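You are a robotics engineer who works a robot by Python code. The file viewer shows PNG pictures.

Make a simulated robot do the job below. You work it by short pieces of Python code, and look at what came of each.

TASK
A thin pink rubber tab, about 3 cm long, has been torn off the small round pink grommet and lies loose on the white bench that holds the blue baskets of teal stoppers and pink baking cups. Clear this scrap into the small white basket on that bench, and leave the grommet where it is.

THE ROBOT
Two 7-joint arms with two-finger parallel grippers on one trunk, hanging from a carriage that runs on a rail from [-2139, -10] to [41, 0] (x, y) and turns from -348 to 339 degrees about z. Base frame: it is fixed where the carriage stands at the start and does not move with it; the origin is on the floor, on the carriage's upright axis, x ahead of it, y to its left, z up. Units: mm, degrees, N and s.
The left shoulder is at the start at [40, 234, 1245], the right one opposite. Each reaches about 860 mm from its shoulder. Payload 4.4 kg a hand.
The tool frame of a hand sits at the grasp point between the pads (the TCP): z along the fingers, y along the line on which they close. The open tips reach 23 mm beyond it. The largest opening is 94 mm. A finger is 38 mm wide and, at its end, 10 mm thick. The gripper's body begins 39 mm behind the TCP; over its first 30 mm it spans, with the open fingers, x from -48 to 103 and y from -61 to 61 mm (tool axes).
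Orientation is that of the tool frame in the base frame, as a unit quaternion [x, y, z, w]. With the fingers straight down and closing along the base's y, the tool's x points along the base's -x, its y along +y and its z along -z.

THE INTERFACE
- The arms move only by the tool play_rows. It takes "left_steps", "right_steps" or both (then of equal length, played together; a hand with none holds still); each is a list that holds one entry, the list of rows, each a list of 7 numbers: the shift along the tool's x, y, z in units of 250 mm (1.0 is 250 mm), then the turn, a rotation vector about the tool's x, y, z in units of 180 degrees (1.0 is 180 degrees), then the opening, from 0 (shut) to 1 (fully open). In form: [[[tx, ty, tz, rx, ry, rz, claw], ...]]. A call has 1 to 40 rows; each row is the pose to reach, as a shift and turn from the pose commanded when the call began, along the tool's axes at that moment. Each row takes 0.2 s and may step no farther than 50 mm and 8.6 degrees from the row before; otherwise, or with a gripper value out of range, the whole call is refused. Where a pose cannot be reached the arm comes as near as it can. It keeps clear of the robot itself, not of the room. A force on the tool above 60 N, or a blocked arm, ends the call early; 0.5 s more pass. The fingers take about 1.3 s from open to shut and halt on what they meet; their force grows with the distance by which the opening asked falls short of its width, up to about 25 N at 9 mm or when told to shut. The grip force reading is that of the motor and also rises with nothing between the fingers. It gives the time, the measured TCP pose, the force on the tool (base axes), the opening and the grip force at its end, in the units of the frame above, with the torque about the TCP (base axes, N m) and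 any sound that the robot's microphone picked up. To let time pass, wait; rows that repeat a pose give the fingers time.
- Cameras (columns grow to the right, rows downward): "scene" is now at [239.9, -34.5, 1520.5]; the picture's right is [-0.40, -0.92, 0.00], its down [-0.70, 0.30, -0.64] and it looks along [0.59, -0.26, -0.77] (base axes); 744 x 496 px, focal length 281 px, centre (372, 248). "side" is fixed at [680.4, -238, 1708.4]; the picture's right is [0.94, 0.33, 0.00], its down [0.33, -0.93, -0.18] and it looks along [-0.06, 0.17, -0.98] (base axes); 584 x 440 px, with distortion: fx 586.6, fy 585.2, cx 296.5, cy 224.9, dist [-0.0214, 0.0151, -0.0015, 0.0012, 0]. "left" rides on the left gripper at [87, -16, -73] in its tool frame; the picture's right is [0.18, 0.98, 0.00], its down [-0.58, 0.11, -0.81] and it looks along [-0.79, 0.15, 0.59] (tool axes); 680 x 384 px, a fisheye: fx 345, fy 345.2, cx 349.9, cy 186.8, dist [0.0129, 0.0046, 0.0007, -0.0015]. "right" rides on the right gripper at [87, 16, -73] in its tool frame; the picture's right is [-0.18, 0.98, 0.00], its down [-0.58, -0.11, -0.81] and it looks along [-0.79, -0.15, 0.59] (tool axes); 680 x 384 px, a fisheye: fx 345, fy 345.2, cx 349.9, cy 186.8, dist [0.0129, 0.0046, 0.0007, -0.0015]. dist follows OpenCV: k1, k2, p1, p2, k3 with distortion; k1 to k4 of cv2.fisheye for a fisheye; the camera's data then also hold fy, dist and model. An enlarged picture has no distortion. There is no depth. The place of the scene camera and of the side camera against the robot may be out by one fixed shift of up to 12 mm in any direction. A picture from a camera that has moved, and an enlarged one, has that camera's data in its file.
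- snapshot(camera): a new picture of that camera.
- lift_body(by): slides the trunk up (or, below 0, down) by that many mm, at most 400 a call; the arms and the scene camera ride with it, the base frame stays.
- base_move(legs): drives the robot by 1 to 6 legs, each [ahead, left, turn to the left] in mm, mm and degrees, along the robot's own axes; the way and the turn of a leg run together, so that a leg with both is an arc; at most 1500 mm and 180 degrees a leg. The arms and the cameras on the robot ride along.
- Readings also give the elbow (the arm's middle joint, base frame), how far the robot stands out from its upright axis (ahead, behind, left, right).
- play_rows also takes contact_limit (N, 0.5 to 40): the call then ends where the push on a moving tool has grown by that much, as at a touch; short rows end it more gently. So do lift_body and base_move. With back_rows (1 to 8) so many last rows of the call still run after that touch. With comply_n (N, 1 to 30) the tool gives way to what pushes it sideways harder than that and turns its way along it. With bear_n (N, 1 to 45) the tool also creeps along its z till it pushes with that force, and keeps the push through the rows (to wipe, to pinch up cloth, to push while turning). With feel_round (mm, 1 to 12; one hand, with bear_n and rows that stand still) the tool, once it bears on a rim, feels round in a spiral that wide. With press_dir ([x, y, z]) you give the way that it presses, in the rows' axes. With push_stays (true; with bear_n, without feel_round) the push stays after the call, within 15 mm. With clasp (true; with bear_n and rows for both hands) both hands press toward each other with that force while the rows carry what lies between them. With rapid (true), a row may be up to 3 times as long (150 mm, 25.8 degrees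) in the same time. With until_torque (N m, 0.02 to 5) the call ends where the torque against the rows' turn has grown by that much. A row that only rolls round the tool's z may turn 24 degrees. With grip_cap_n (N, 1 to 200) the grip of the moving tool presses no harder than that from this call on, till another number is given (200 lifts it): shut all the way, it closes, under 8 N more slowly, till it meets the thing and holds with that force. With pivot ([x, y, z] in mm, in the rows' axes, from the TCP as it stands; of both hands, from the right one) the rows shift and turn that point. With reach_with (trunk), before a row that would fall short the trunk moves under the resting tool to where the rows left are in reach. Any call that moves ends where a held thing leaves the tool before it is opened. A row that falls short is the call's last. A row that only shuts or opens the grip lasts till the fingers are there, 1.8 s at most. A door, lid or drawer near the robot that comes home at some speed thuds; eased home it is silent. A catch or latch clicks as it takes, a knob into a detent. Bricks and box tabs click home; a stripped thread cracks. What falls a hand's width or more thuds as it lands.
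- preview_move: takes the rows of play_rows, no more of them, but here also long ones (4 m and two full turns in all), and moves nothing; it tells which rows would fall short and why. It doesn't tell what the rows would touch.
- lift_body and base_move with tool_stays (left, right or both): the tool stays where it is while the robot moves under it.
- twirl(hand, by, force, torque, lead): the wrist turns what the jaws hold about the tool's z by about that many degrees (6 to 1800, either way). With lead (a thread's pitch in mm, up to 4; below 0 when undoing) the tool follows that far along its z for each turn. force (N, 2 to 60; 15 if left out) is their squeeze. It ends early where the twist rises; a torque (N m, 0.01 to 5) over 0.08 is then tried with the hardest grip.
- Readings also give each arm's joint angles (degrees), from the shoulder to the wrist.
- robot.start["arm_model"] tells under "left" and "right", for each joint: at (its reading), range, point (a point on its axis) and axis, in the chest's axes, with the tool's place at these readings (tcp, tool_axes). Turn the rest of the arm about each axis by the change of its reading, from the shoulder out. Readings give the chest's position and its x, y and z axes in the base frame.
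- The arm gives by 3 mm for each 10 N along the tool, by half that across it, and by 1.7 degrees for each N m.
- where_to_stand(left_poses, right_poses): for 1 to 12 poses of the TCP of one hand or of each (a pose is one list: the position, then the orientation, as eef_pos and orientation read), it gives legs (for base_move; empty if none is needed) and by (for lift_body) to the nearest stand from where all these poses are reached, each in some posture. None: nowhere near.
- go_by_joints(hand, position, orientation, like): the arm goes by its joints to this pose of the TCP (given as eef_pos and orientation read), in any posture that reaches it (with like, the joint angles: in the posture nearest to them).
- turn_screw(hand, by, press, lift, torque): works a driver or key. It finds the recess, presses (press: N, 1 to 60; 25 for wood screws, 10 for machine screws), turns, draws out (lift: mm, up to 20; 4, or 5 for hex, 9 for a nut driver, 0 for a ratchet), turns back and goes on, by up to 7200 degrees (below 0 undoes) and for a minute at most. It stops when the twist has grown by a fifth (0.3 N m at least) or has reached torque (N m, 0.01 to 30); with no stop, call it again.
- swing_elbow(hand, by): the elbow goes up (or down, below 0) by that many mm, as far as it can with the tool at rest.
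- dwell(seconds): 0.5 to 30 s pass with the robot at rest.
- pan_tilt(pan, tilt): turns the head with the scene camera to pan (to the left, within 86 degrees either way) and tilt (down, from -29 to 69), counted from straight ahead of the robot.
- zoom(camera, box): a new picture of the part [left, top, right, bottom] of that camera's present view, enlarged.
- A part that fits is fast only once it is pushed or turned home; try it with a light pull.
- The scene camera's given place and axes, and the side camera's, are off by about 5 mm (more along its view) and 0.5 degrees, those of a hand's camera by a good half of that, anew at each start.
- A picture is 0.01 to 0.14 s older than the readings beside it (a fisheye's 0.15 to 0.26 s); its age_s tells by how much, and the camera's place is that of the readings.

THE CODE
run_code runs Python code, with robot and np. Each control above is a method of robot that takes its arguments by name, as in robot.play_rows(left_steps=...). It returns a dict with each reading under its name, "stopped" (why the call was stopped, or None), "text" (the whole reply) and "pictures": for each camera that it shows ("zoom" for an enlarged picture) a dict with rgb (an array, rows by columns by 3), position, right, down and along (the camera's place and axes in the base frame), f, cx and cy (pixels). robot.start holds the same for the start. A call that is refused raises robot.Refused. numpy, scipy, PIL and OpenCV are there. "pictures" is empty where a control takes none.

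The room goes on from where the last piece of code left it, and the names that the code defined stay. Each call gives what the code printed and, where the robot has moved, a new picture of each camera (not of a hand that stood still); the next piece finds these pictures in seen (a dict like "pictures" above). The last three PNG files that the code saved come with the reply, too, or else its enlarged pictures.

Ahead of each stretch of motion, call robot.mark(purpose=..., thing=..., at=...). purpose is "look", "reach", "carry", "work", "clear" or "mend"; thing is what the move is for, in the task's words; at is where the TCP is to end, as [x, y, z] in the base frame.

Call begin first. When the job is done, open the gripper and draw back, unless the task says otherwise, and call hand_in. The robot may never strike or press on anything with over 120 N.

Request:
begin()

```text
The code runs in /workdir/runs/start0.
t: 0.0
left_eef_pos: [472.1, 118.0, 1096.3]
left_orientation: [-0.001, 1.0, 0.0, 0.0]
left_force: [-0.2, 0.0, -0.5]
left_ft_torque: [0.02, 0.05, -0.03]
left_width: 94.3
left_gripper_force: 0.1
left_joint angles: [66.7, 29.4, -58.1, 111.7, 77.1, -115.2, 73.6]
left_elbow: [358.3, 396.0, 1128.5]
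right_eef_pos: [474.3, -401.2, 1064.9]
right_orientation: [0.0, 1.0, -0.001, 0.001]
right_force: [-0.1, 0.0, 0.5]
right_ft_torque: [0.0, 0.01, 0.01]
right_width: 94.0
right_gripper_force: 0.0
right_joint angles: [41.5, 56.2, -26.7, 107.7, 70.5, -115.1, 32.8]
right_elbow: [210.1, -534.1, 1096.8]
trunk travel left (down, up): [-382.0, 388.0]
robot x, y, heading: [-2.9, -0.7, 0.1]
stands out: [529.0, 94.0, 473.0, 621.0]
chest position: [-0.3, 0.7, 1245.4]
chest axes: [[1.0, 0.0, 0.0], [0.0, 1.0, 0.0], [0.0, 0.0, 1.0]]
head pan, tilt: [-23.4, 50.0]
at 0 s; pictures: scene, right, left, side
```

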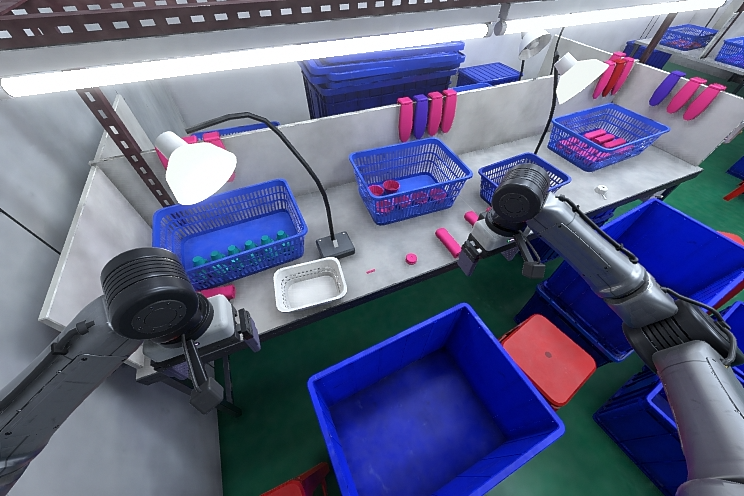

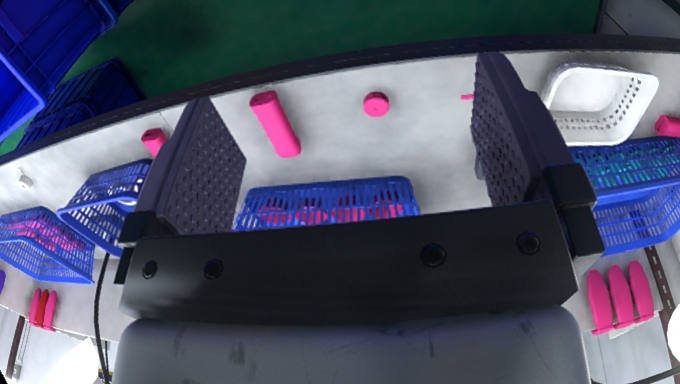

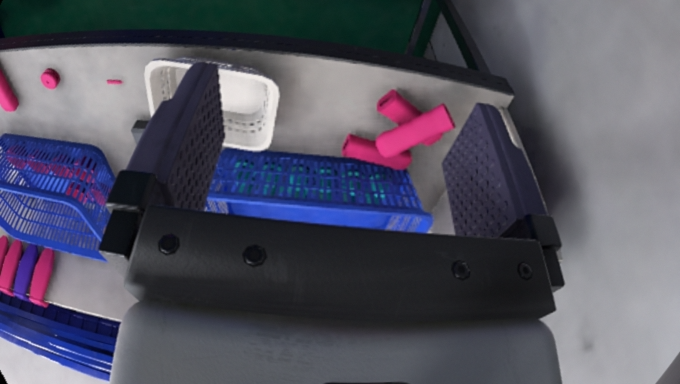

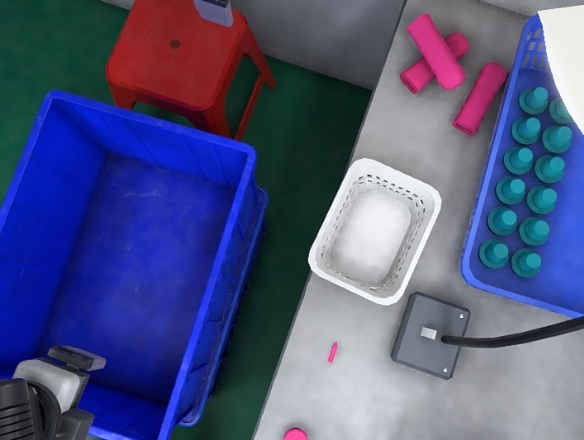

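```python
from PIL import Image
import cv2
S=robot.start
print(S.keys())
for k,v in S['pictures'].items():
    print(k,{a:b for a,b in v.items() if a!='rgb'})
print(S['arm_model'])
z1=robot.zoom(camera='side',box=[293,322,373,382])
z2=robot.zoom(camera='scene',box=[340,240,430,300])
z3=robot.zoom(camera='left',box=[80,55,150,105])
for z in (z1,z2,z3):
    print(z['text']); print({a:b for a,b in z['pictures']['zoom'].items() if a!='rgb'}, z['pictures']['zoom']['rgb'].shape)
```

```text
dict_keys(['stopped', 'text', 't', 'left_eef_pos', 'left_orientation', 'left_force', 'left_ft_torque', 'left_width', 'left_gripper_force', 'left_joint angles', 'left_elbow', 'right_eef_pos', 'right_orientation', 'right_force', 'right_ft_torque', 'right_width', 'right_gripper_force', 'right_joint angles', 'right_elbow', 'trunk travel left (down, up)', 'robot x, y, heading', 'stands out', 'chest position', 'chest axes', 'head pan, tilt', 'pictures', 'arm_model'])
scene {'position': array([ 239.9,  -34.5, 1520.5]), 'right': array([-0.3972, -0.9177,  0.    ]), 'down': array([-0.7026,  0.3041, -0.6433]), 'along': array([ 0.5904, -0.2555, -0.7656]), 'f': 281.2, 'cx': 372.0, 'cy': 248.0, 'age_s': 0.094}
right {'position': array([ 386.2, -384.6, 1138.5]), 'right': array([ 0.1843,  0.9828, -0.0016]), 'down': array([ 0.5822, -0.1079,  0.8058]), 'along': array([ 0.7919, -0.1495, -0.5921]), 'f': 345.0, 'cx': 349.9, 'cy': 186.8, 'fy': 345.2, 'dist': array([ 0.0129,  0.0046,  0.0007, -0.0015]), 'model': 'fisheye', 'age_s': 0.179}
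left {'position': array([ 384.7,  102. , 1169.3]), 'right': array([-1.853e-01,  9.827e-01,  6.000e-04]), 'down': array([0.5809, 0.1089, 0.8067]), 'along': array([ 0.7927,  0.1499, -0.5911]), 'f': 345.0, 'cx': 349.9, 'cy': 186.8, 'fy': 345.2, 'dist': array([ 0.0129,  0.0046,  0.0007, -0.0015]), 'model': 'fisheye', 'age_s': 0.215}
side {'position': array([ 680.4, -238. , 1708.4]), 'right': array([0.9429, 0.333 , 0.    ]), 'down': array([ 0.3279, -0.9283, -0.1756]), 'along': array([-0.0585,  0.1655, -0.9845]), 'f': 586.6, 'cx': 296.5, 'cy': 224.9, 'fy': 585.2, 'dist': array([-0.0214,  0.0151, -0.0015,  0.0012,  0.    ]), 'model': 'radial', 'age_s': 0.081}
{'left': {'at': [66.7, 29.44, -58.08, 111.65, 77.13, -115.16, 73.62], 'range': [[-66.0, 170.0], [-23.0, 147.0], [-147.0, 147.0], [2.0, 144.0], [-164.0, 164.0], [-115.0, 115.0], [-172.0, 172.0]], 'point': [[40.0, 161.4, 0.0], [40.0, 234.4, 0.0], [129.9, 289.6, -38.7], [358.1, 395.3, -118.9], [414.7, 310.6, -81.0], [471.3, 118.4, 13.1], [471.3, 118.4, -41.9]], 'axis': [[0.0, -1.0, 0.0], [0.3955, 0.0, 0.9185], [-0.7998, -0.4916, 0.3444], [-0.097, -0.4605, -0.8824], [-0.2555, 0.8684, -0.4251], [-0.9594, -0.2822, 0.0002], [0.0002, -0.0001, 1.0]], 'slides': [False, False, False, False, False, False, False], 'tcp': [471.3, 118.5, -148.9], 'tool_axes': [[-1.0, -0.0002, 0.0002], [-0.0002, 1.0, 0.0001], [-0.0002, 0.0001, -1.0]]}, 'right': {'at': [41.54, 56.2, -26.71, 107.69, 70.48, -115.14, 32.78], 'range': [[-66.0, 170.0], [-23.0, 147.0], [-147.0, 147.0], [2.0, 144.0], [-164.0, 164.0], [-115.0, 115.0], [-172.0, 172.0]], 'point': [[40.0, -161.4, 0.0], [40.0, -234.3, 0.0], [81.4, -327.7, -46.8], [206.8, -537.7, -146.1], [305.8, -509.0, -111.3], [474.2, -400.4, -17.3], [474.2, -400.5, -72.3]], 'axis': [[0.0, -1.0, 0.0], [-0.7484, 0.0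, -0.6632], [0.3689, -0.831, -0.4164], [-0.1559, -0.4969, 0.8537], [0.7609, 0.4907, 0.4246], [0.5416, -0.8407, 0.001], [0.0004, -0.001, -1.0]], 'slides': [False, False, False, False, False, False, False], 'tcp': [474.2, -400.6, -179.3], 'tool_axes': [[-1.0, -0.0001, -0.0004], [-0.0001, 1.0, -0.001], [0.0004, -0.001, -1.0]]}}
7.28 times; it has an f, cx and cy of its own
{'position': array([ 680.4, -238. , 1708.4]), 'right': array([0.9429, 0.333 , 0.    ]), 'down': array([ 0.3279, -0.9283, -0.1756]), 'along': array([-0.0585,  0.1655, -0.9845]), 'f': 4271.2, 'cx': 25.8, 'cy': -708.4, 'age_s': 0.081} (443, 584, 3)
8.27 times; it has an f, cx and cy of its own
{'position': array([ 239.9,  -34.5, 1520.5]), 'right': array([-0.3972, -0.9177,  0.    ]), 'down': array([-0.7026,  0.3041, -0.6433]), 'along': array([ 0.5904, -0.2555, -0.7656]), 'f': 2324.3, 'cx': 264.5, 'cy': 66.1, 'age_s': 0.094} (496, 744, 3)
5.18 times; it has an f, cx and cy of its own
{'position': array([ 384.7,  102. , 1169.3]), 'right': array([-1.853e-01,  9.827e-01,  6.000e-04]), 'down': array([0.5809, 0.1089, 0.8067]), 'along': array([ 0.7927,  0.1499, -0.5911]), 'f': 1788.5, 'cx': 1868.1, 'cy': 1038.6, 'age_s': 0.215} (680, 680, 3)
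at 0 s; pictures: 002_zoom.png, 003_zoom.png, 004_zoom.png
```

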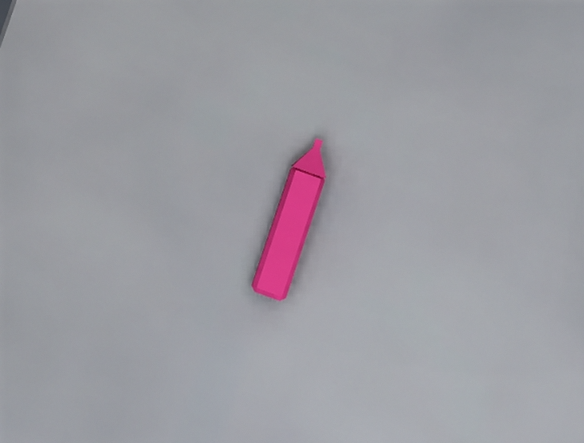

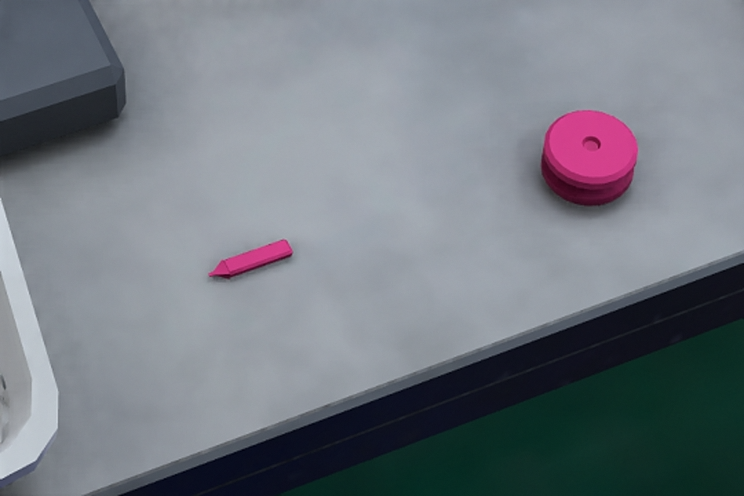

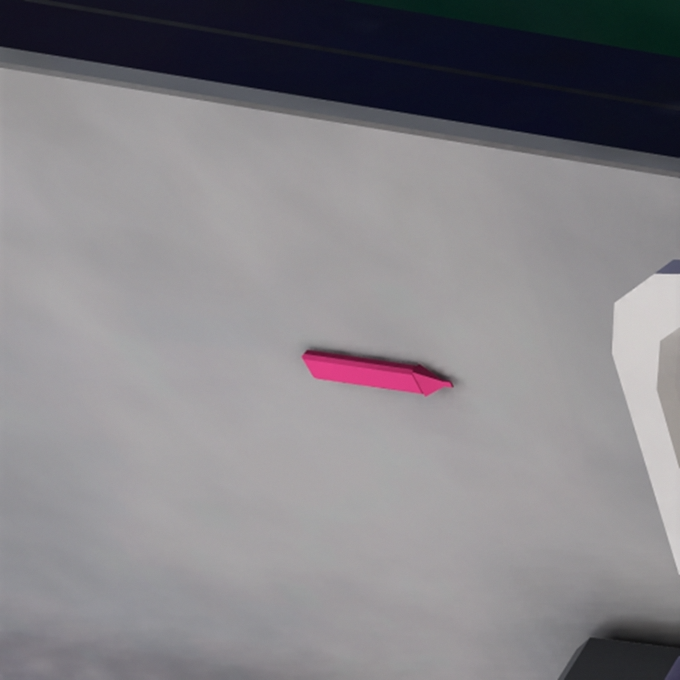

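```python
def ray(p,u,v):
    fy=p.get('fy',p['f'])
    K=np.array([[p['f'],0,p['cx']],[0,fy,p['cy']],[0,0,1]])
    if p.get('model')=='fisheye':
        x,y=cv2.fisheye.undistortPoints(np.array([[[u,v]]],float),K,np.array(p['dist']))[0,0]
    elif 'dist' in p:
        x,y=cv2.undistortPoints(np.array([[[u,v]]],float),K,np.array(p['dist']))[0,0]
    else:
        x,y=(u-p['cx'])/p['f'],(v-p['cy'])/fy
    d=x*p['right']+y*p['down']+p['along']
    return np.array(p['position']),d/np.linalg.norm(d)
def tri(rs):
    A=np.zeros((3,3));b=np.zeros(3)
    for o,d in rs:
        M=np.eye(3)-np.outer(d,d);A+=M;b+=M@o
    X=np.linalg.solve(A,b)
    return X.round(1),[round(float(np.linalg.norm(np.cross(X-o,d))),1) for o,d in rs]
def onz(r,z):
    o,d=r; return (o+d*(z-o[2])/d[2]).round(1)
def proj(p,X):
    X=np.array(X,float)-p['position']; c=np.array([X@p['right'],X@p['down'],X@p['along']])
    fy=p.get('fy',p['f'])
    K=np.array([[p['f'],0,p['cx']],[0,fy,p['cy']],[0,0,1]])
    if p.get('model')=='fisheye':
        return cv2.fisheye.projectPoints(c.reshape(1,1,3),np.zeros(3),np.zeros(3),K,np.array(p['dist']))[0].ravel()
    if 'dist' in p:
        return cv2.projectPoints(c.reshape(1,1,3),np.zeros(3),np.zeros(3),K,np.array(p['dist']))[0].ravel()
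    return np.array([p['cx']+p['f']*c[0]/c[2],p['cy']+fy*c[1]/c[2]])
P=S['pictures']
a,b,c=[z['pictures']['zoom'] for z in (z1,z2,z3)]
for nm,(pa,pb,pc) in dict(tip=((319,139),(209,274),(453,385)),butt=((269,295),(289,246),(308,366))).items():
    r=[ray(a,*pa),ray(b,*pb),ray(c,*pc)]
    print(nm,tri(r),tri(r[:2]),tri(r[1:]),tri(r[::2]))
print('grom',tri([ray(b,591,143),ray(P['right'],376,105),ray(P['left'],49,79),ray(P['side'],296,440)]))
z4=robot.zoom(camera='right',box=[350,70,490,130])
z5=robot.zoom(camera='scene',box=[250,200,400,330])
z6=robot.zoom(camera='side',box=[290,140,500,390])
```

```text
tip (array([ 750.8, -232.8,  728.3]), [2.2, 5.0, 3.5]) (array([ 749. , -232.2,  739. ]), [2.0, 2.0]) (array([ 756.7, -235.4,  721.6]), [3.9, 3.9]) (array([ 749.6, -233.6,  724. ]), [0.5, 0.5])
butt (array([ 751.1, -269. ,  728.5]), [2.0, 4.5, 3.2]) (array([ 749.5, -268.1,  738. ]), [1.9, 1.9]) (array([ 755.6, -271.1,  723.6]), [3.6, 3.6]) (array([ 750. , -270. ,  724.7]), [0.4, 0.4])
grom (array([ 740. , -406.6,  731.8]), [10.5, 8.1, 0.7, 4.0])
at 0 s; pictures: 005_zoom.png, 006_zoom.png, 007_zoom.png
```

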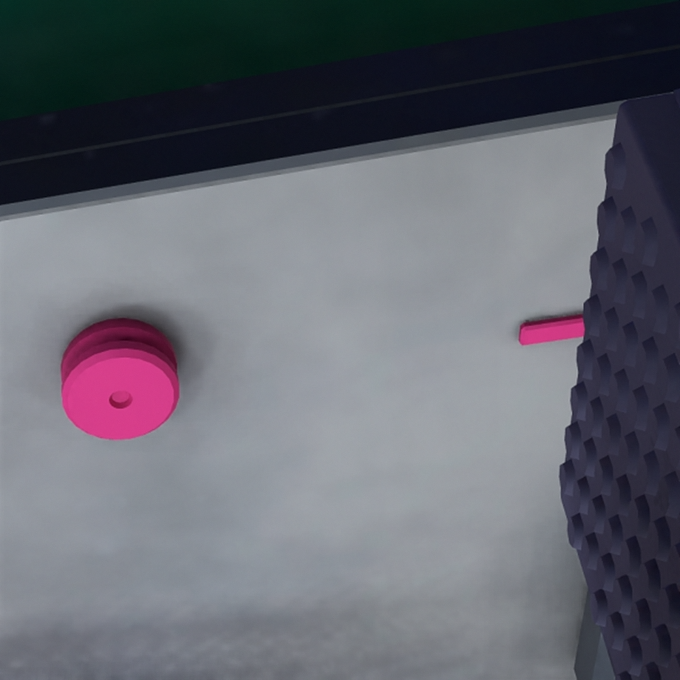

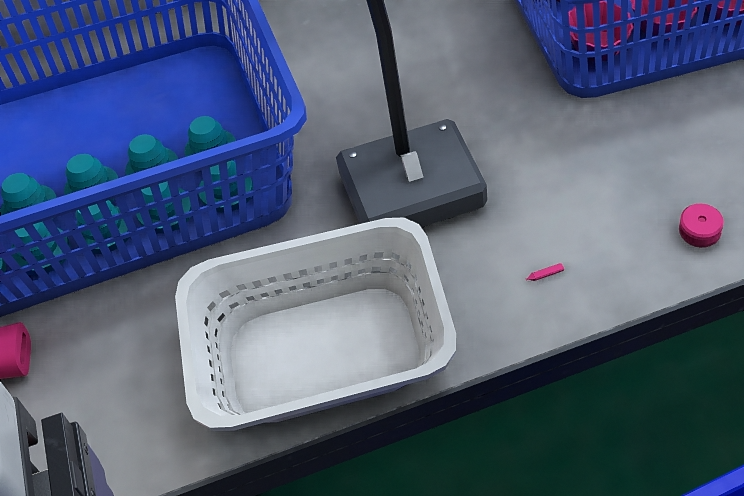

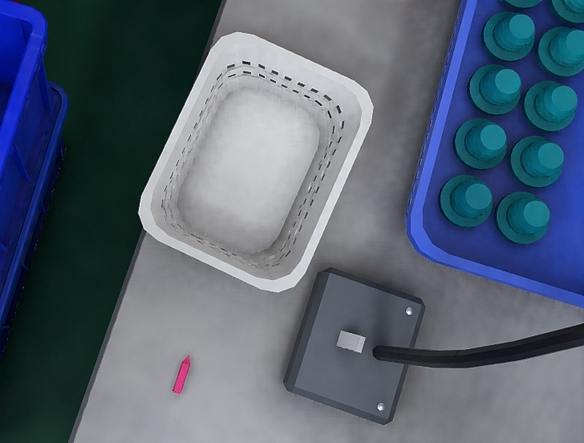

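```python
d,e,f=[z['pictures']['zoom'] for z in (z4,z5,z6)]
r=[ray(a,269,295),ray(b,289,246),ray(c,308,366),ray(d,520,336)]
print('butt',tri(r),tri(r[2:]),tri([r[0],r[3]]))
print('grom',tri([ray(d,120,399),ray(P['left'],49,79)]),tri([ray(d,120,399),ray(b,591,143)]))
# basket rim corners (scene zoom, side zoom)
for nm,pe,pf in [('near-right',(451,362),(141,223)),('far-right',(411,220),(289,290)),('far-left',(182,275),(370,96)),('near-left',(198,423),(226,35))]:
    print(nm,tri([ray(e,*pe),ray(f,*pf)]))
for nm,pe,pf in [('screw1',(353,155),(408,311)),('screw2',(443,127),(380,406)),('switch',(411,165),(351,342))]:
    print(nm,tri([ray(e,*pe),ray(f,*pf)]))
print('lamp head',tri([ray(P['scene'],200,175),ray(P['side'],590,40)]))
# gooseneck in scene: assume plane y = -215
for uv in [(331,235),(326,200),(305,163),(270,122),(240,115),(190,130)]:
    o,dd=ray(P['scene'],*uv)
    best=min(((tri([(o,dd),ray(P['side'],*s)]),s) for s in [(445,340),(470,342),(500,340),(530,336),(560,329),(583,323)]),key=lambda t:t[0][1][0])
    print(uv,best)
from scipy.spatial.transform import Rotation as R
def ori(yaw,tilt=0):
    return (R.from_euler('y',-tilt,degrees=True)*R.from_euler('z',yaw,degrees=True)*R.from_quat([0,1,0,0]))
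for yaw in (90,-90):
    q=list(ori(yaw).as_quat())
    ps=[[750,-255,745]+q,[750,-255,850]+q,[760,-70,850]+q,[760,-70,775]+q]
    for h in('left','right'):
        print(yaw,h,robot.where_to_stand(**{h+'_poses':ps})['text'])
```

```text
butt (array([ 752.1, -271.2,  721.7]), [2.4, 7.5, 0.8, 6.2]) (array([ 750.8, -272.7,  718.9]), [3.2, 3.2]) (array([ 750.7, -271.2,  713.8]), [0.7, 0.7])
grom (array([ 740.8, -409.2,  729.1]), [0.4, 0.4]) (array([ 754.2, -411.8,  720.3]), [5.2, 5.2])
near-right (array([ 668.1, -136.7,  786.4]), [2.3, 2.3])
far-right (array([ 809.8, -151. ,  793.6]), [1.2, 1.2])
far-left (array([825.2,  39.4, 798.8]), [2.2, 2.2])
near-left (array([685.1,  52.3, 799.4]), [4.4, 4.4])
screw1 (array([ 919. , -130.3,  773.8]), [2.4, 2.4])
screw2 (array([ 919.1, -218.3,  774.5]), [1.8, 1.8])
switch (array([ 876.9, -173.9,  784.2]), [2.5, 2.5])
lamp head (array([ 857.3,  113. , 1165.4]), [12.8, 12.8])
(331, 235) ((array([ 944.6, -170.2,  761.6]), [4.8, 4.8]), (470, 342))
(326, 200) ((array([ 930.2, -169.2,  939.4]), [5.5, 5.5]), (500, 340))
(305, 163) ((array([ 950.4, -140. , 1066.7]), [3.7, 3.7]), (560, 329))
(270, 122) ((array([ 922.1, -111.5, 1197.8]), [40.0, 40.0]), (583, 323))
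(240, 115) ((array([ 907.5,  -84.8, 1227.9]), [70.7, 70.7]), (583, 323))
(190, 130) ((array([ 883.8,  -37.1, 1235.5]), [120.3, 120.3]), (583, 323))
90 left legs: [[37.5, 0.2, 0.0], [0.0, 0.0, -90.0]]
by: -200.0
90 right legs: [[37.5, 0.2, 0.0], [0.0, 0.0, 60.0]]
by: -100.0
-90 left legs: [[37.5, 0.2, 0.0], [0.0, 0.0, -90.0]]
by: -200.0
-90 right legs: [[37.5, 0.2, 0.0], [0.0, 0.0, 60.0]]
by: -100.0
at 0 s; pictures: scene, side
```

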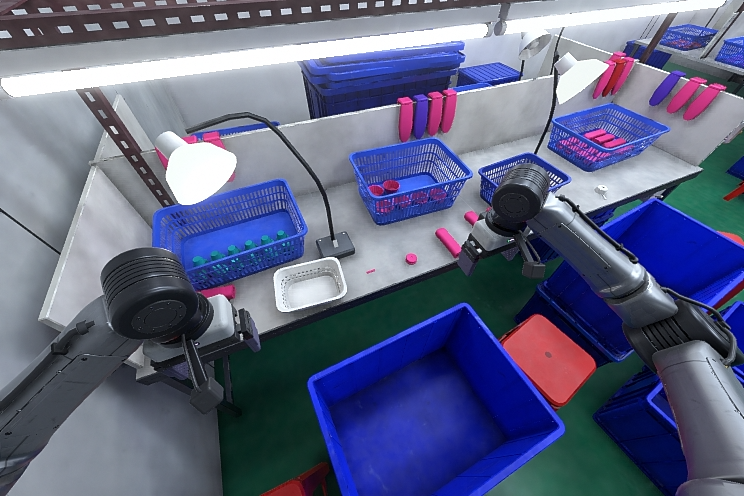

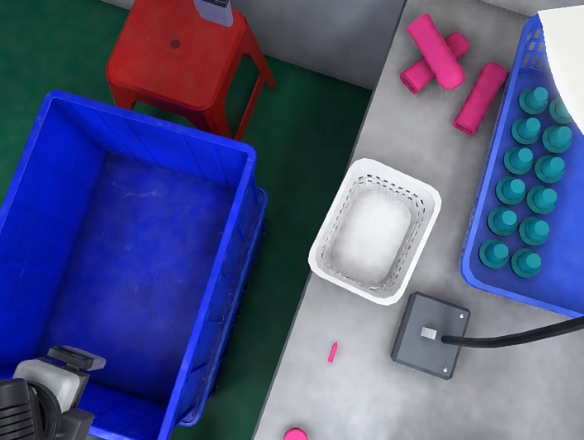

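```python
for uv in [(275,57),(370,90)]: print('wall base side',onz(ray(P['side'],*uv),0))
for uv in [(218,420),(221,490)]: print('wall base scene',onz(ray(P['scene'],*uv),0))
print('bin corner',tri([ray(P['scene'],309,379),ray(P['side'],254,148)]))
def rows_for(cur_p,cur_R,poses):
    out=[]
    for p,Rr,g in poses:
        t=cur_R.inv().apply(np.array(p,float)-cur_p)/250
        rv=(cur_R.inv()*Rr).as_rotvec(degrees=True)/180
        out.append([*map(float,t),*map(float,rv),float(g)])
    return out
p0=np.array(S['right_eef_pos']);R0=R.from_quat(S['right_orientation'])
pv=robot.preview_move(right_steps=[rows_for(p0,R0,[([750,-255,850],ori(90),.4),([750,-255,742],ori(90),.4),([750,-255,850],ori(90),.4),([750,-50,850],ori(90),.4),([750,-50,770],ori(90),.4)])])
print(pv['text'])
for th in (0,15,20,25,30,40,60):
    sh=R.from_euler('z',th,degrees=True).apply([40,-234,0])+[36,0,0]
    el=R.from_euler('z',th,degrees=True).apply([358,396,0])
    print(th,sh.round(),el.round(),[[round(np.linalg.norm(np.array(w)-sh-[0,0,1245+dz])) for w in ([750,-255,742+162],[750,-50,765+162])] for dz in (0,-100,-150,-200)])
```

```text
wall base side [337.8 529.6   0. ]
wall base side [651.5 524.2   0. ]
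wall base scene [736.  533.6   0. ]
wall base scene [469.3 540.6   0. ]
bin corner (array([505.3,  34.2, 716.8]), [0.6, 0.6])
right hand would fall short: row 1, 2, 3, 4, 5 (row 1: the arm is stretched; short by 51.0 mm and 12.0 degrees; no clear posture reaches the last pose from here; with reach_with the robot looks for a place from which the rows are in reach)
0 [  76. -234.    0.] [358. 396.   0.] [[756, 768], [716, 732], [701, 719], [689, 709]]
15 [ 135. -216.    0.] [243. 475.   0.] [[704, 712], [662, 673], [645, 659], [632, 648]]
20 [ 154. -206.    0.] [201. 495.   0.] [[689, 694], [645, 654], [628, 639], [615, 628]]
25 [ 171. -195.    0.] [157. 510.   0.] [[674, 676], [630, 635], [612, 620], [599, 608]]
30 [ 188. -183.    0.] [112. 522.   0.] [[662, 660], [616, 618], [598, 602], [584, 590]]
40 [ 217. -154.    0.] [ 20. 533.   0.] [[641, 629], [594, 585], [575, 568], [561, 556]]
60 [259. -82.   0.] [-164.  508.    0.] [[623, 586], [574, 539], [555, 520], [540, 506]]
at 0 s; pictures: scene, side
```

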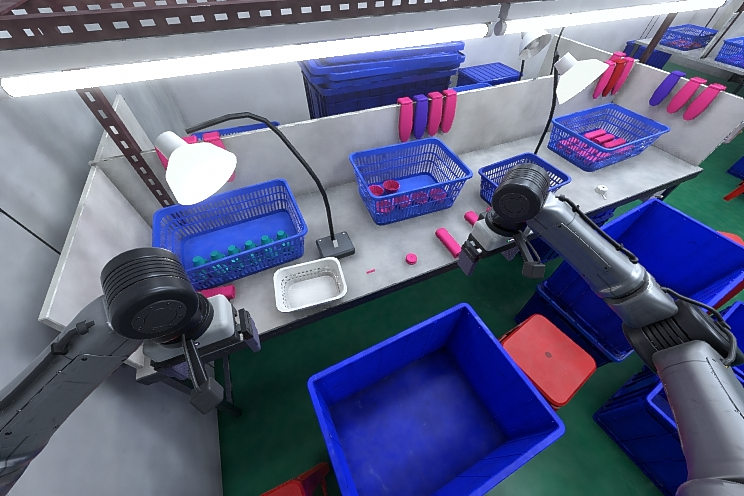

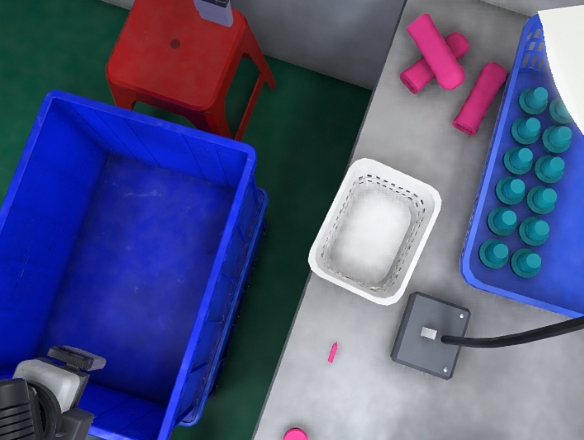

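```python
robot.mark(purpose='reach',thing='pink rubber tab',at=[750,-255,742])
r=robot.base_move(legs=[[37,-7,22]],tool_stays='left')
print(r['text'])
```

```text
t: 3.8
left_eef_pos: [471.7, 117.6, 1095.8]
left_orientation: [-0.003, 1.0, 0.001, 0.001]
left_force: [0.2, 0.2, 0.1]
left_ft_torque: [0.03, -0.03, -0.01]
left_width: 94.3
left_gripper_force: 0.0
left_joint angles: [71.0, 6.2, -66.2, 100.4, 73.8, -113.7, 65.0]
left_elbow: [314.0, 378.3, 1136.9]
right_eef_pos: [627.4, -194.3, 1065.3]
right_orientation: [-0.191, 0.982, -0.001, 0.0]
right_force: [-0.5, -0.3, 0.3]
right_ft_torque: [0.0, 0.0, -0.02]
right_width: 94.0
right_gripper_force: 0.1
right_joint angles: [41.5, 56.2, -26.7, 107.7, 70.5, -115.1, 32.8]
right_elbow: [429.9, -422.3, 1099.8]
trunk travel left (down, up): [-382.0, 388.0]
robot x, y, heading: [38.7, 1.2, 22.2]
stands out: [529.0, 94.0, 314.0, 622.0]
chest position: [38.9, -0.2, 1245.1]
chest axes: [[0.9269, 0.3754, -0.0002], [-0.3754, 0.9269, -0.0002], [0.0002, 0.0003, 1.0]]
head pan, tilt: [-23.4, 50.0]
at 4 s; pictures: scene, right, side
```

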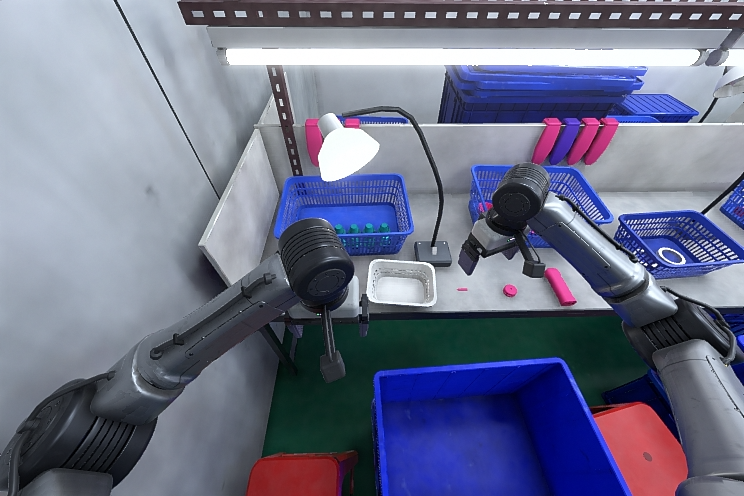

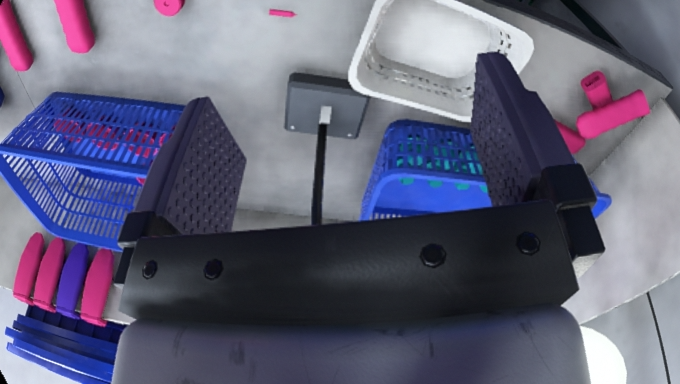

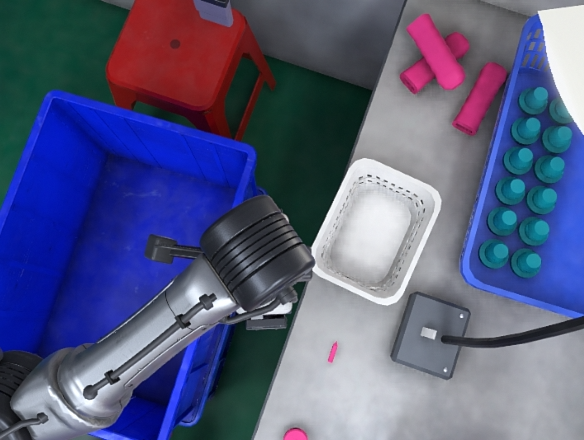

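```python
P1=dict(seen)
g=robot.zoom(camera='right',box=[250,0,320,40])['pictures']['zoom']
h=robot.zoom(camera='right',box=[335,0,545,130])['pictures']['zoom']
i=robot.zoom(camera='left',box=[130,45,295,160])['pictures']['zoom']
p0=np.array(r['right_eef_pos']);R0=R.from_quat(r['right_orientation'])
pv=robot.preview_move(right_steps=[rows_for(p0,R0,[([750,-255,850],ori(90),.4),([750,-255,735],ori(90),.4),([750,-255,850],ori(90),.4),([745,-55,850],ori(90),.4),([745,-55,765],ori(90),.4)])])
print(pv['text'])
q=list(ori(90).as_quat())
print(robot.where_to_stand(right_poses=[[750,-255,738]+q,[750,-255,850]+q,[745,-55,850]+q,[745,-55,765]+q])['text'])
for n,x in zip('ghi',(g,h,i)): Image.fromarray(x['rgb']).save(n+'.png')
```

```text
every row is in reach
legs: [[0.0, 0.0, 15.0]]
by: -200.0
at 4 s; pictures: scene, side, g.png, h.png, i.png
```

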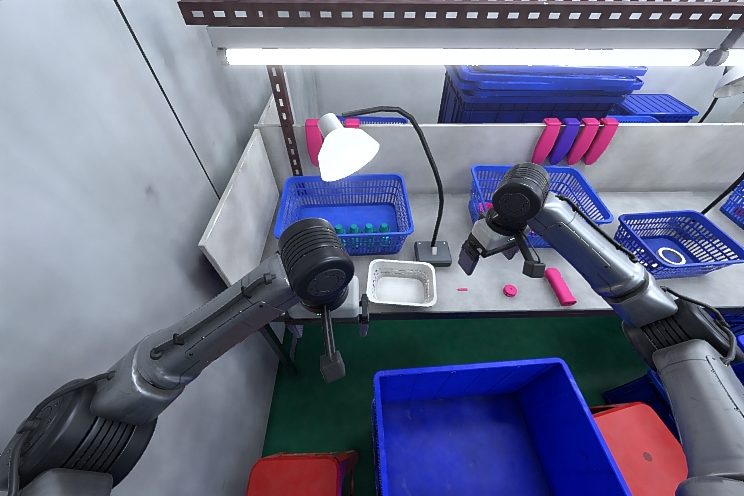

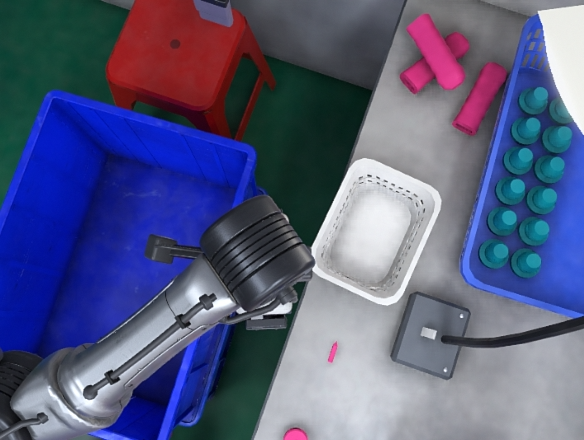

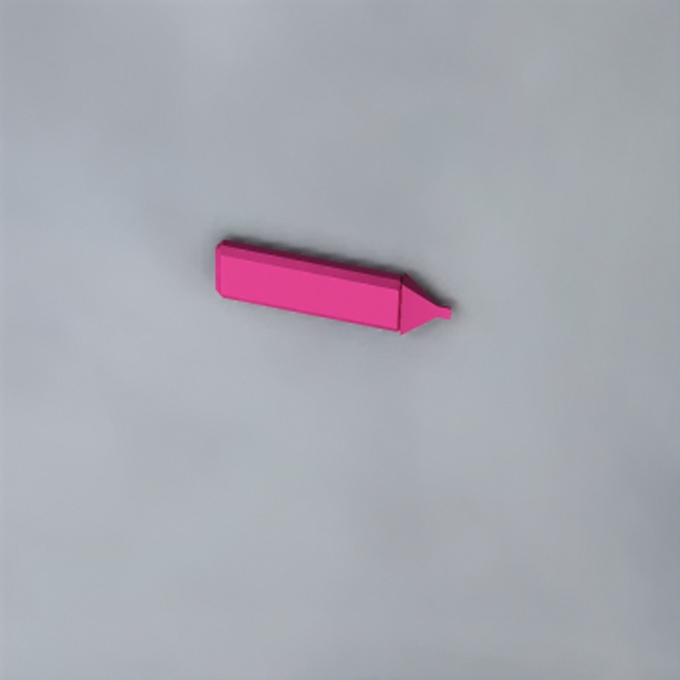

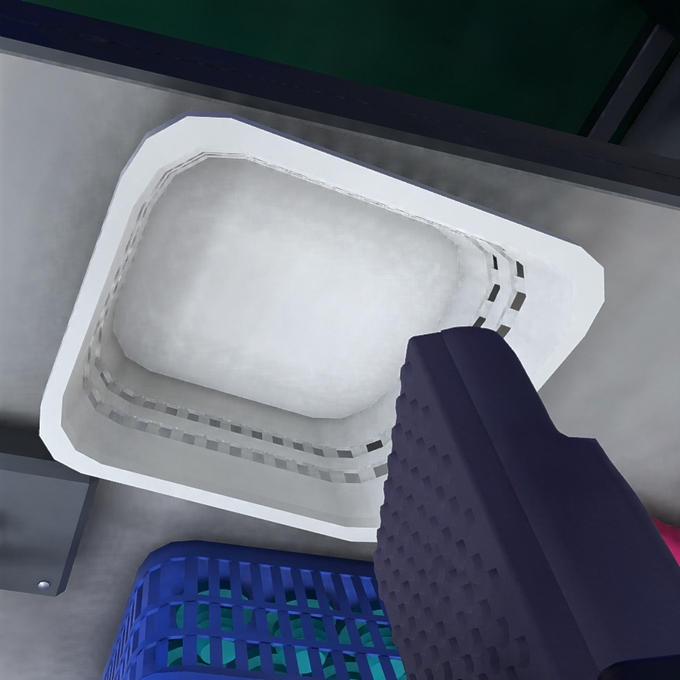

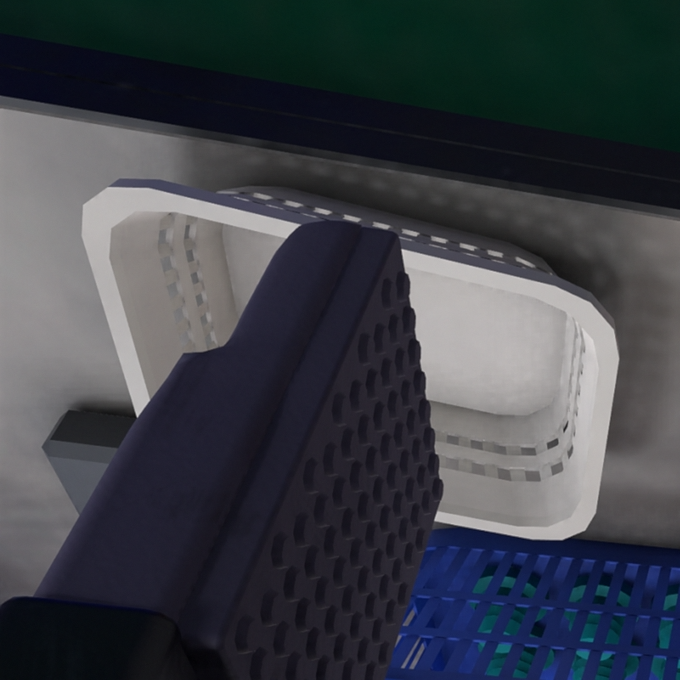

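```python
print('butt',tri([ray(d,520,336),ray(g,219,272)]),tri([ray(d,520,336),ray(g,219,272),ray(c,308,366)]))
print('tip',tri([ray(g,451,314),ray(c,453,385)]))
print('rim near-right',tri([ray(h,147,136),ray(i,83,206)]),tri([ray(h,187,116),ray(i,109,187)]))
print('rim near-left',tri([ray(h,604,269),ray(i,614,331)]))
robot.mark(purpose='reach',thing='pink rubber tab',at=[750,-257,795])
r=robot.lift_body(by=-120)
print(r['stopped'],r['right_eef_pos'])
cp=np.array(r['right_eef_pos']);cR=R.from_quat(r['right_orientation'])
def smooth(n): 
    t=np.arange(1,n+1)/n; return t*t*(3-2*t)
def line(p0,R0,g0,p1,R1,g1,n):
    rv=(R0.inv()*R1).as_rotvec()
    return [(p0+(np.array(p1,float)-p0)*s,R0*R.from_rotvec(rv*s),g0+(g1-g0)*s) for s in smooth(n)]
tp=np.array([750,-257,795.]);tR=ori(90)
r=robot.play_rows(right_steps=[rows_for(cp,cR,line(cp,cR,1,tp,tR,.35,14))])
print(r['text'])
```

```text
butt (array([ 745.6, -274.3,  721.3]), [1.1, 1.1]) (array([ 749.4, -273.6,  719.4]), [2.6, 2.5, 4.3])
tip (array([ 750.4, -237.7,  718.7]), [3.4, 3.4])
rim near-right (array([ 668.9, -146.3,  779.3]), [2.7, 2.7]) (array([ 659.8, -134.2,  778.2]), [2.2, 2.2])
rim near-left (array([684. ,  53.8, 777.5]), [8.0, 8.0])
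None [628.4, -192.9, 946.5]
t: 9.0
left_eef_pos: [471.7, 118.9, 975.6]
left_orientation: [-0.003, 1.0, 0.001, 0.001]
left_force: [-1.5, -0.2, -0.3]
left_ft_torque: [0.01, -0.03, 0.01]
left_width: 94.3
left_gripper_force: 0.0
left_joint angles: [71.1, 6.2, -66.2, 100.4, 73.8, -113.8, 65.0]
left_elbow: [316.6, 377.2, 1012.9]
right_eef_pos: [749.8, -256.2, 794.4]
right_orientation: [0.708, -0.706, -0.003, 0.0]
right_force: [0.4, 0.2, 1.3]
right_ft_torque: [0.01, 0.01, 0.04]
right_width: 33.8
right_gripper_force: 0.0
right_joint angles: [49.7, 53.4, -49.4, 68.8, 67.0, -87.6, -60.4]
right_elbow: [452.7, -394.0, 984.0]
right joints allow a turn about the tool's z of: [300.0, -110.0]
trunk travel left (down, up): [-262.0, 508.0]
robot x, y, heading: [38.8, 1.2, 22.3]
stands out: [618.0, 94.0, 314.0, 609.0]
chest position: [37.3, 0.6, 1123.3]
chest axes: [[0.9268, 0.3755, 0.0], [-0.3755, 0.9268, 0.0001], [0.0, -0.0001, 1.0]]
head pan, tilt: [-23.4, 50.0]
at 9 s; pictures: scene, right, left, side
```

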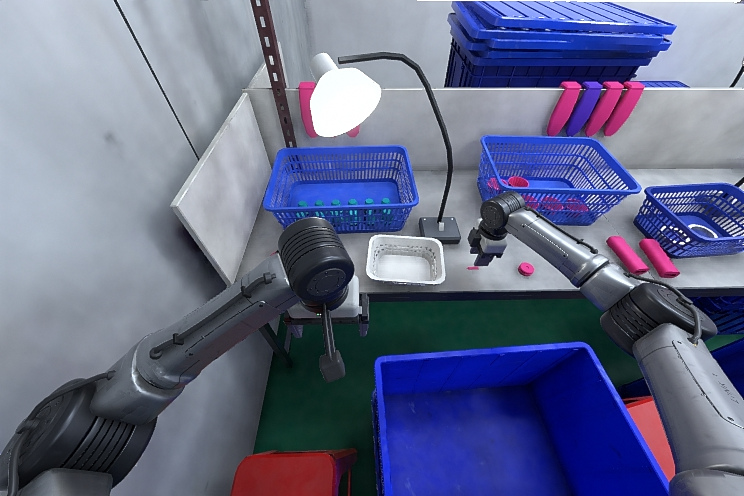

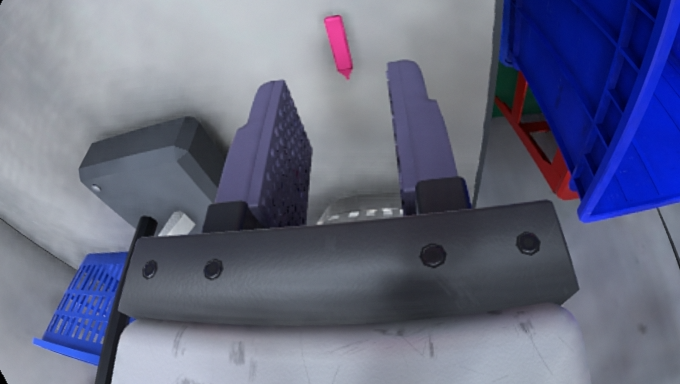

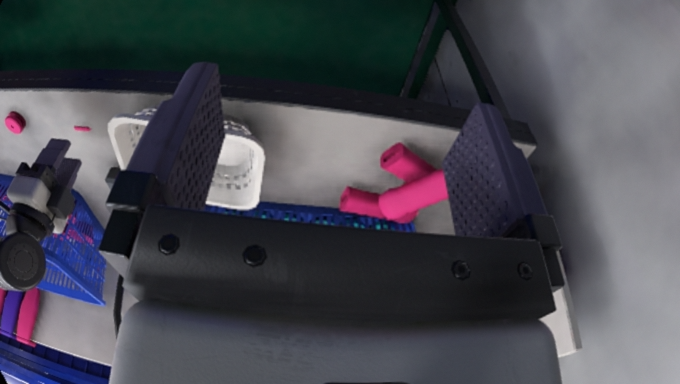

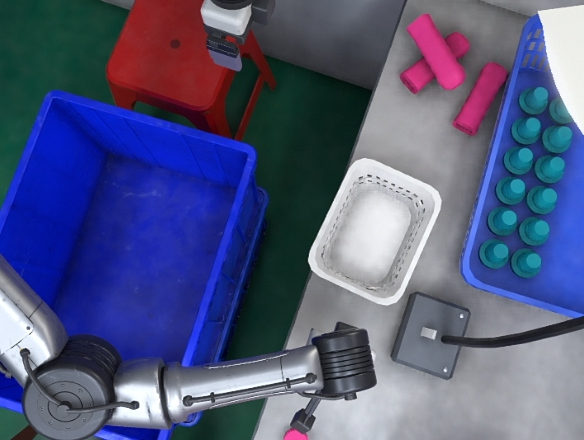

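```python
P2=dict(seen)
j=robot.zoom(camera='right',box=[245,0,435,130])['pictures']['zoom']
k=robot.zoom(camera='scene',box=[445,225,535,285])['pictures']['zoom']
l=robot.zoom(camera='left',box=[25,105,115,195])['pictures']['zoom']
print({a:b for a,b in j.items() if a!='rgb'})
```

```text
{'position': array([ 734.2, -345.2,  868.4]), 'right': array([-0.9832,  0.1827,  0.0053]), 'down': array([0.1118, 0.5779, 0.8085]), 'along': array([ 0.1446,  0.7954, -0.5886]), 'f': 1085.6, 'cx': 377.2, 'cy': 765.9, 'age_s': 0.164}
at 9 s; pictures: 026_zoom.png, 027_zoom.png, 028_zoom.png
```

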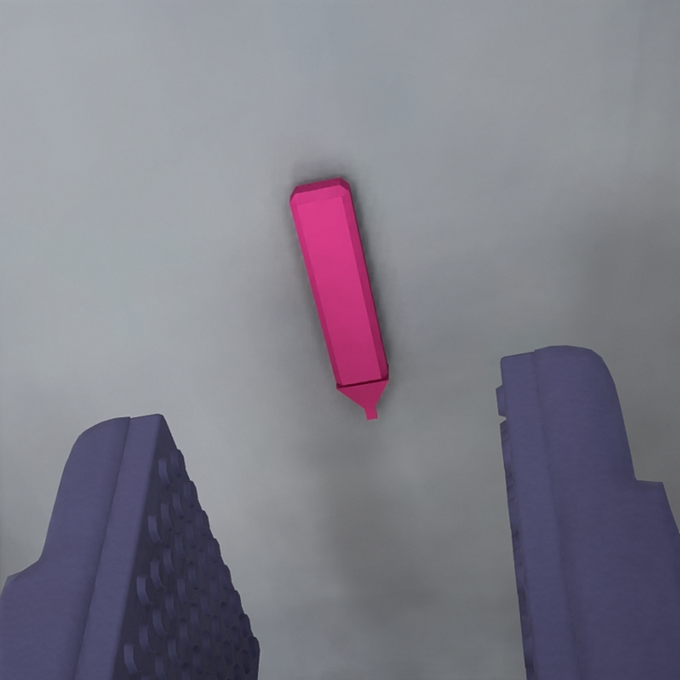

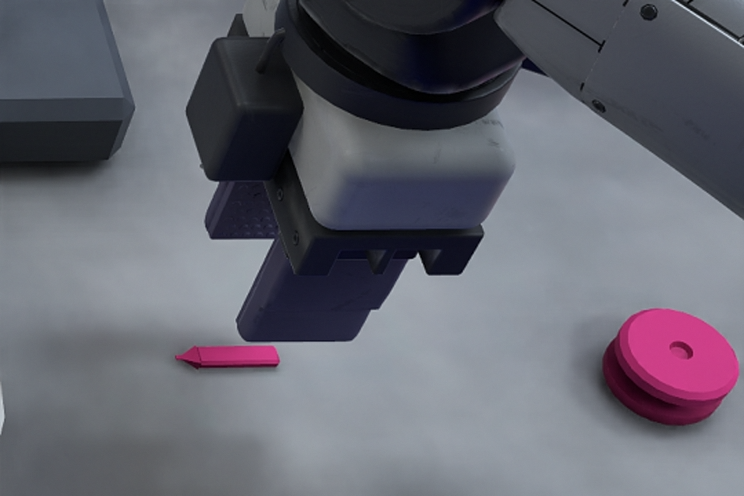

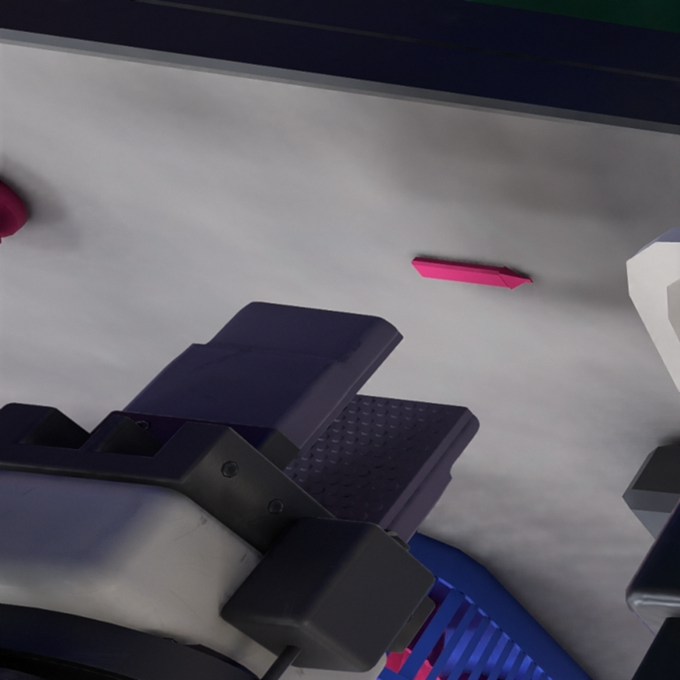

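```python
print('tip',tri([ray(g,451,314),ray(j,372,418)]),tri([ray(g,451,314),ray(j,372,418),ray(l,532,281)]))
print('butt',tri([ray(g,222,275),ray(j,320,200)]),tri([ray(g,222,275),ray(j,320,200),ray(d,521,337)]))
for z in (716,720,724):
    print(z,[onz(ray(j,*uv),z) for uv in [(290,200),(351,188),(336,388),(389,378),(372,418)]])
# finger corners
print([onz(ray(j,*uv),794.4-23) for uv in [(162,414),(501,357)]])
print('near finger tip',tri([ray(k,243,340),ray(l,385,317)]),tri([ray(k,353,341),ray(l,251,302)]))
print('tab by same',tri([ray(k,175,357),ray(l,532,281)]),tri([ray(k,278,355),ray(l,416,267)]))
```

```text
tip (array([ 751.6, -237.9,  716.1]), [3.3, 3.3]) (array([ 751.9, -238.1,  718. ]), [4.2, 2.5, 1.8])
butt (array([ 752.4, -274.1,  716.2]), [3.0, 3.0]) (array([ 752.3, -273. ,  714.4]), [3.3, 3.2, 1.9])
716 [array([ 759.1, -272.9,  716. ]), array([ 750.5, -272.9,  716. ]), array([ 759.2, -242.4,  716. ]), array([ 750.5, -242.6,  716. ]), array([ 754.6, -235.7,  716. ])]
720 [array([ 758.5, -274.8,  720. ]), array([ 750. , -274.8,  720. ]), array([ 758.6, -245. ,  720. ]), array([ 750.1, -245.3,  720. ]), array([ 754.1, -238.5,  720. ])]
724 [array([ 757.8, -276.7,  724. ]), array([ 749.6, -276.7,  724. ]), array([ 757.9, -247.7,  724. ]), array([ 749.7, -248. ,  724. ]), array([ 753.5, -241.4,  724. ])]
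[array([ 768.7, -280.1,  771.4]), array([ 733.2, -280.1,  771.4])]
near finger tip (array([ 724.6, -237.5,  771.6]), [3.6, 3.6]) (array([ 722.9, -273.1,  773. ]), [3.0, 3.0])
tab by same (array([ 754.4, -234.6,  721.5]), [3.3, 3.3]) (array([ 753.8, -271.2,  722.3]), [3.2, 3.2])
at 9 s; pictures: none, as the robot has not moved
```

```python
robot.mark(purpose='reach',thing='pink rubber tab',at=[753,-257,740])
cp=np.array(r['right_eef_pos']);cR=tR
zs=list(np.arange(789.4,748,-5))+[746.5]+list(np.arange(745,733,-1.0))
poses=[]
for n,z in enumerate(zs):
    s=min(1,(n+1)/6)
    poses.append(([cp[0]+(753.2-cp[0])*s,cp[1]+(-257-cp[1])*s,z],cR,.35))
r=robot.play_rows(right_steps=[rows_for(cp,cR,poses)],contact_limit=3)
print(r['text'])
m=robot.zoom(camera='right',box=[245,40,435,190])['pictures']['zoom']
```

```text
t: 12.7
left_eef_pos: [471.7, 118.6, 975.5]
left_orientation: [-0.003, 1.0, 0.001, 0.001]
left_force: [-1.0, 0.3, 0.2]
left_ft_torque: [-0.02, -0.03, -0.03]
left_width: 94.3
left_gripper_force: 0.1
left_joint angles: [71.1, 6.2, -66.2, 100.4, 73.8, -113.7, 65.0]
left_elbow: [316.6, 377.2, 1012.9]
right_eef_pos: [752.5, -258.5, 742.8]
right_orientation: [0.707, -0.707, -0.002, 0.0]
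right_force: [-0.5, -0.8, 1.3]
right_ft_torque: [-0.01, -0.03, -0.01]
right_width: 33.5
right_gripper_force: 0.0
right_joint angles: [47.4, 49.9, -50.1, 61.9, 65.2, -82.1, -63.6]
right_elbow: [456.0, -377.1, 962.9]
right joints allow a turn about the tool's z of: [290.0, -110.0]
trunk travel left (down, up): [-261.0, 509.0]
robot x, y, heading: [38.8, 1.2, 22.3]
stands out: [621.0, 94.0, 314.0, 612.0]
chest position: [37.3, 0.4, 1123.2]
chest axes: [[0.9268, 0.3755, 0.0], [-0.3755, 0.9268, -0.0001], [0.0, 0.0001, 1.0]]
head pan, tilt: [-23.4, 50.0]
stopped in row 16 (right hand): the force on the tool changed by as much as was asked; the commanded pose now lies on the row's line, as far along as the tool got
at 13 s; pictures: scene, right, side, 030_zoom.png
```

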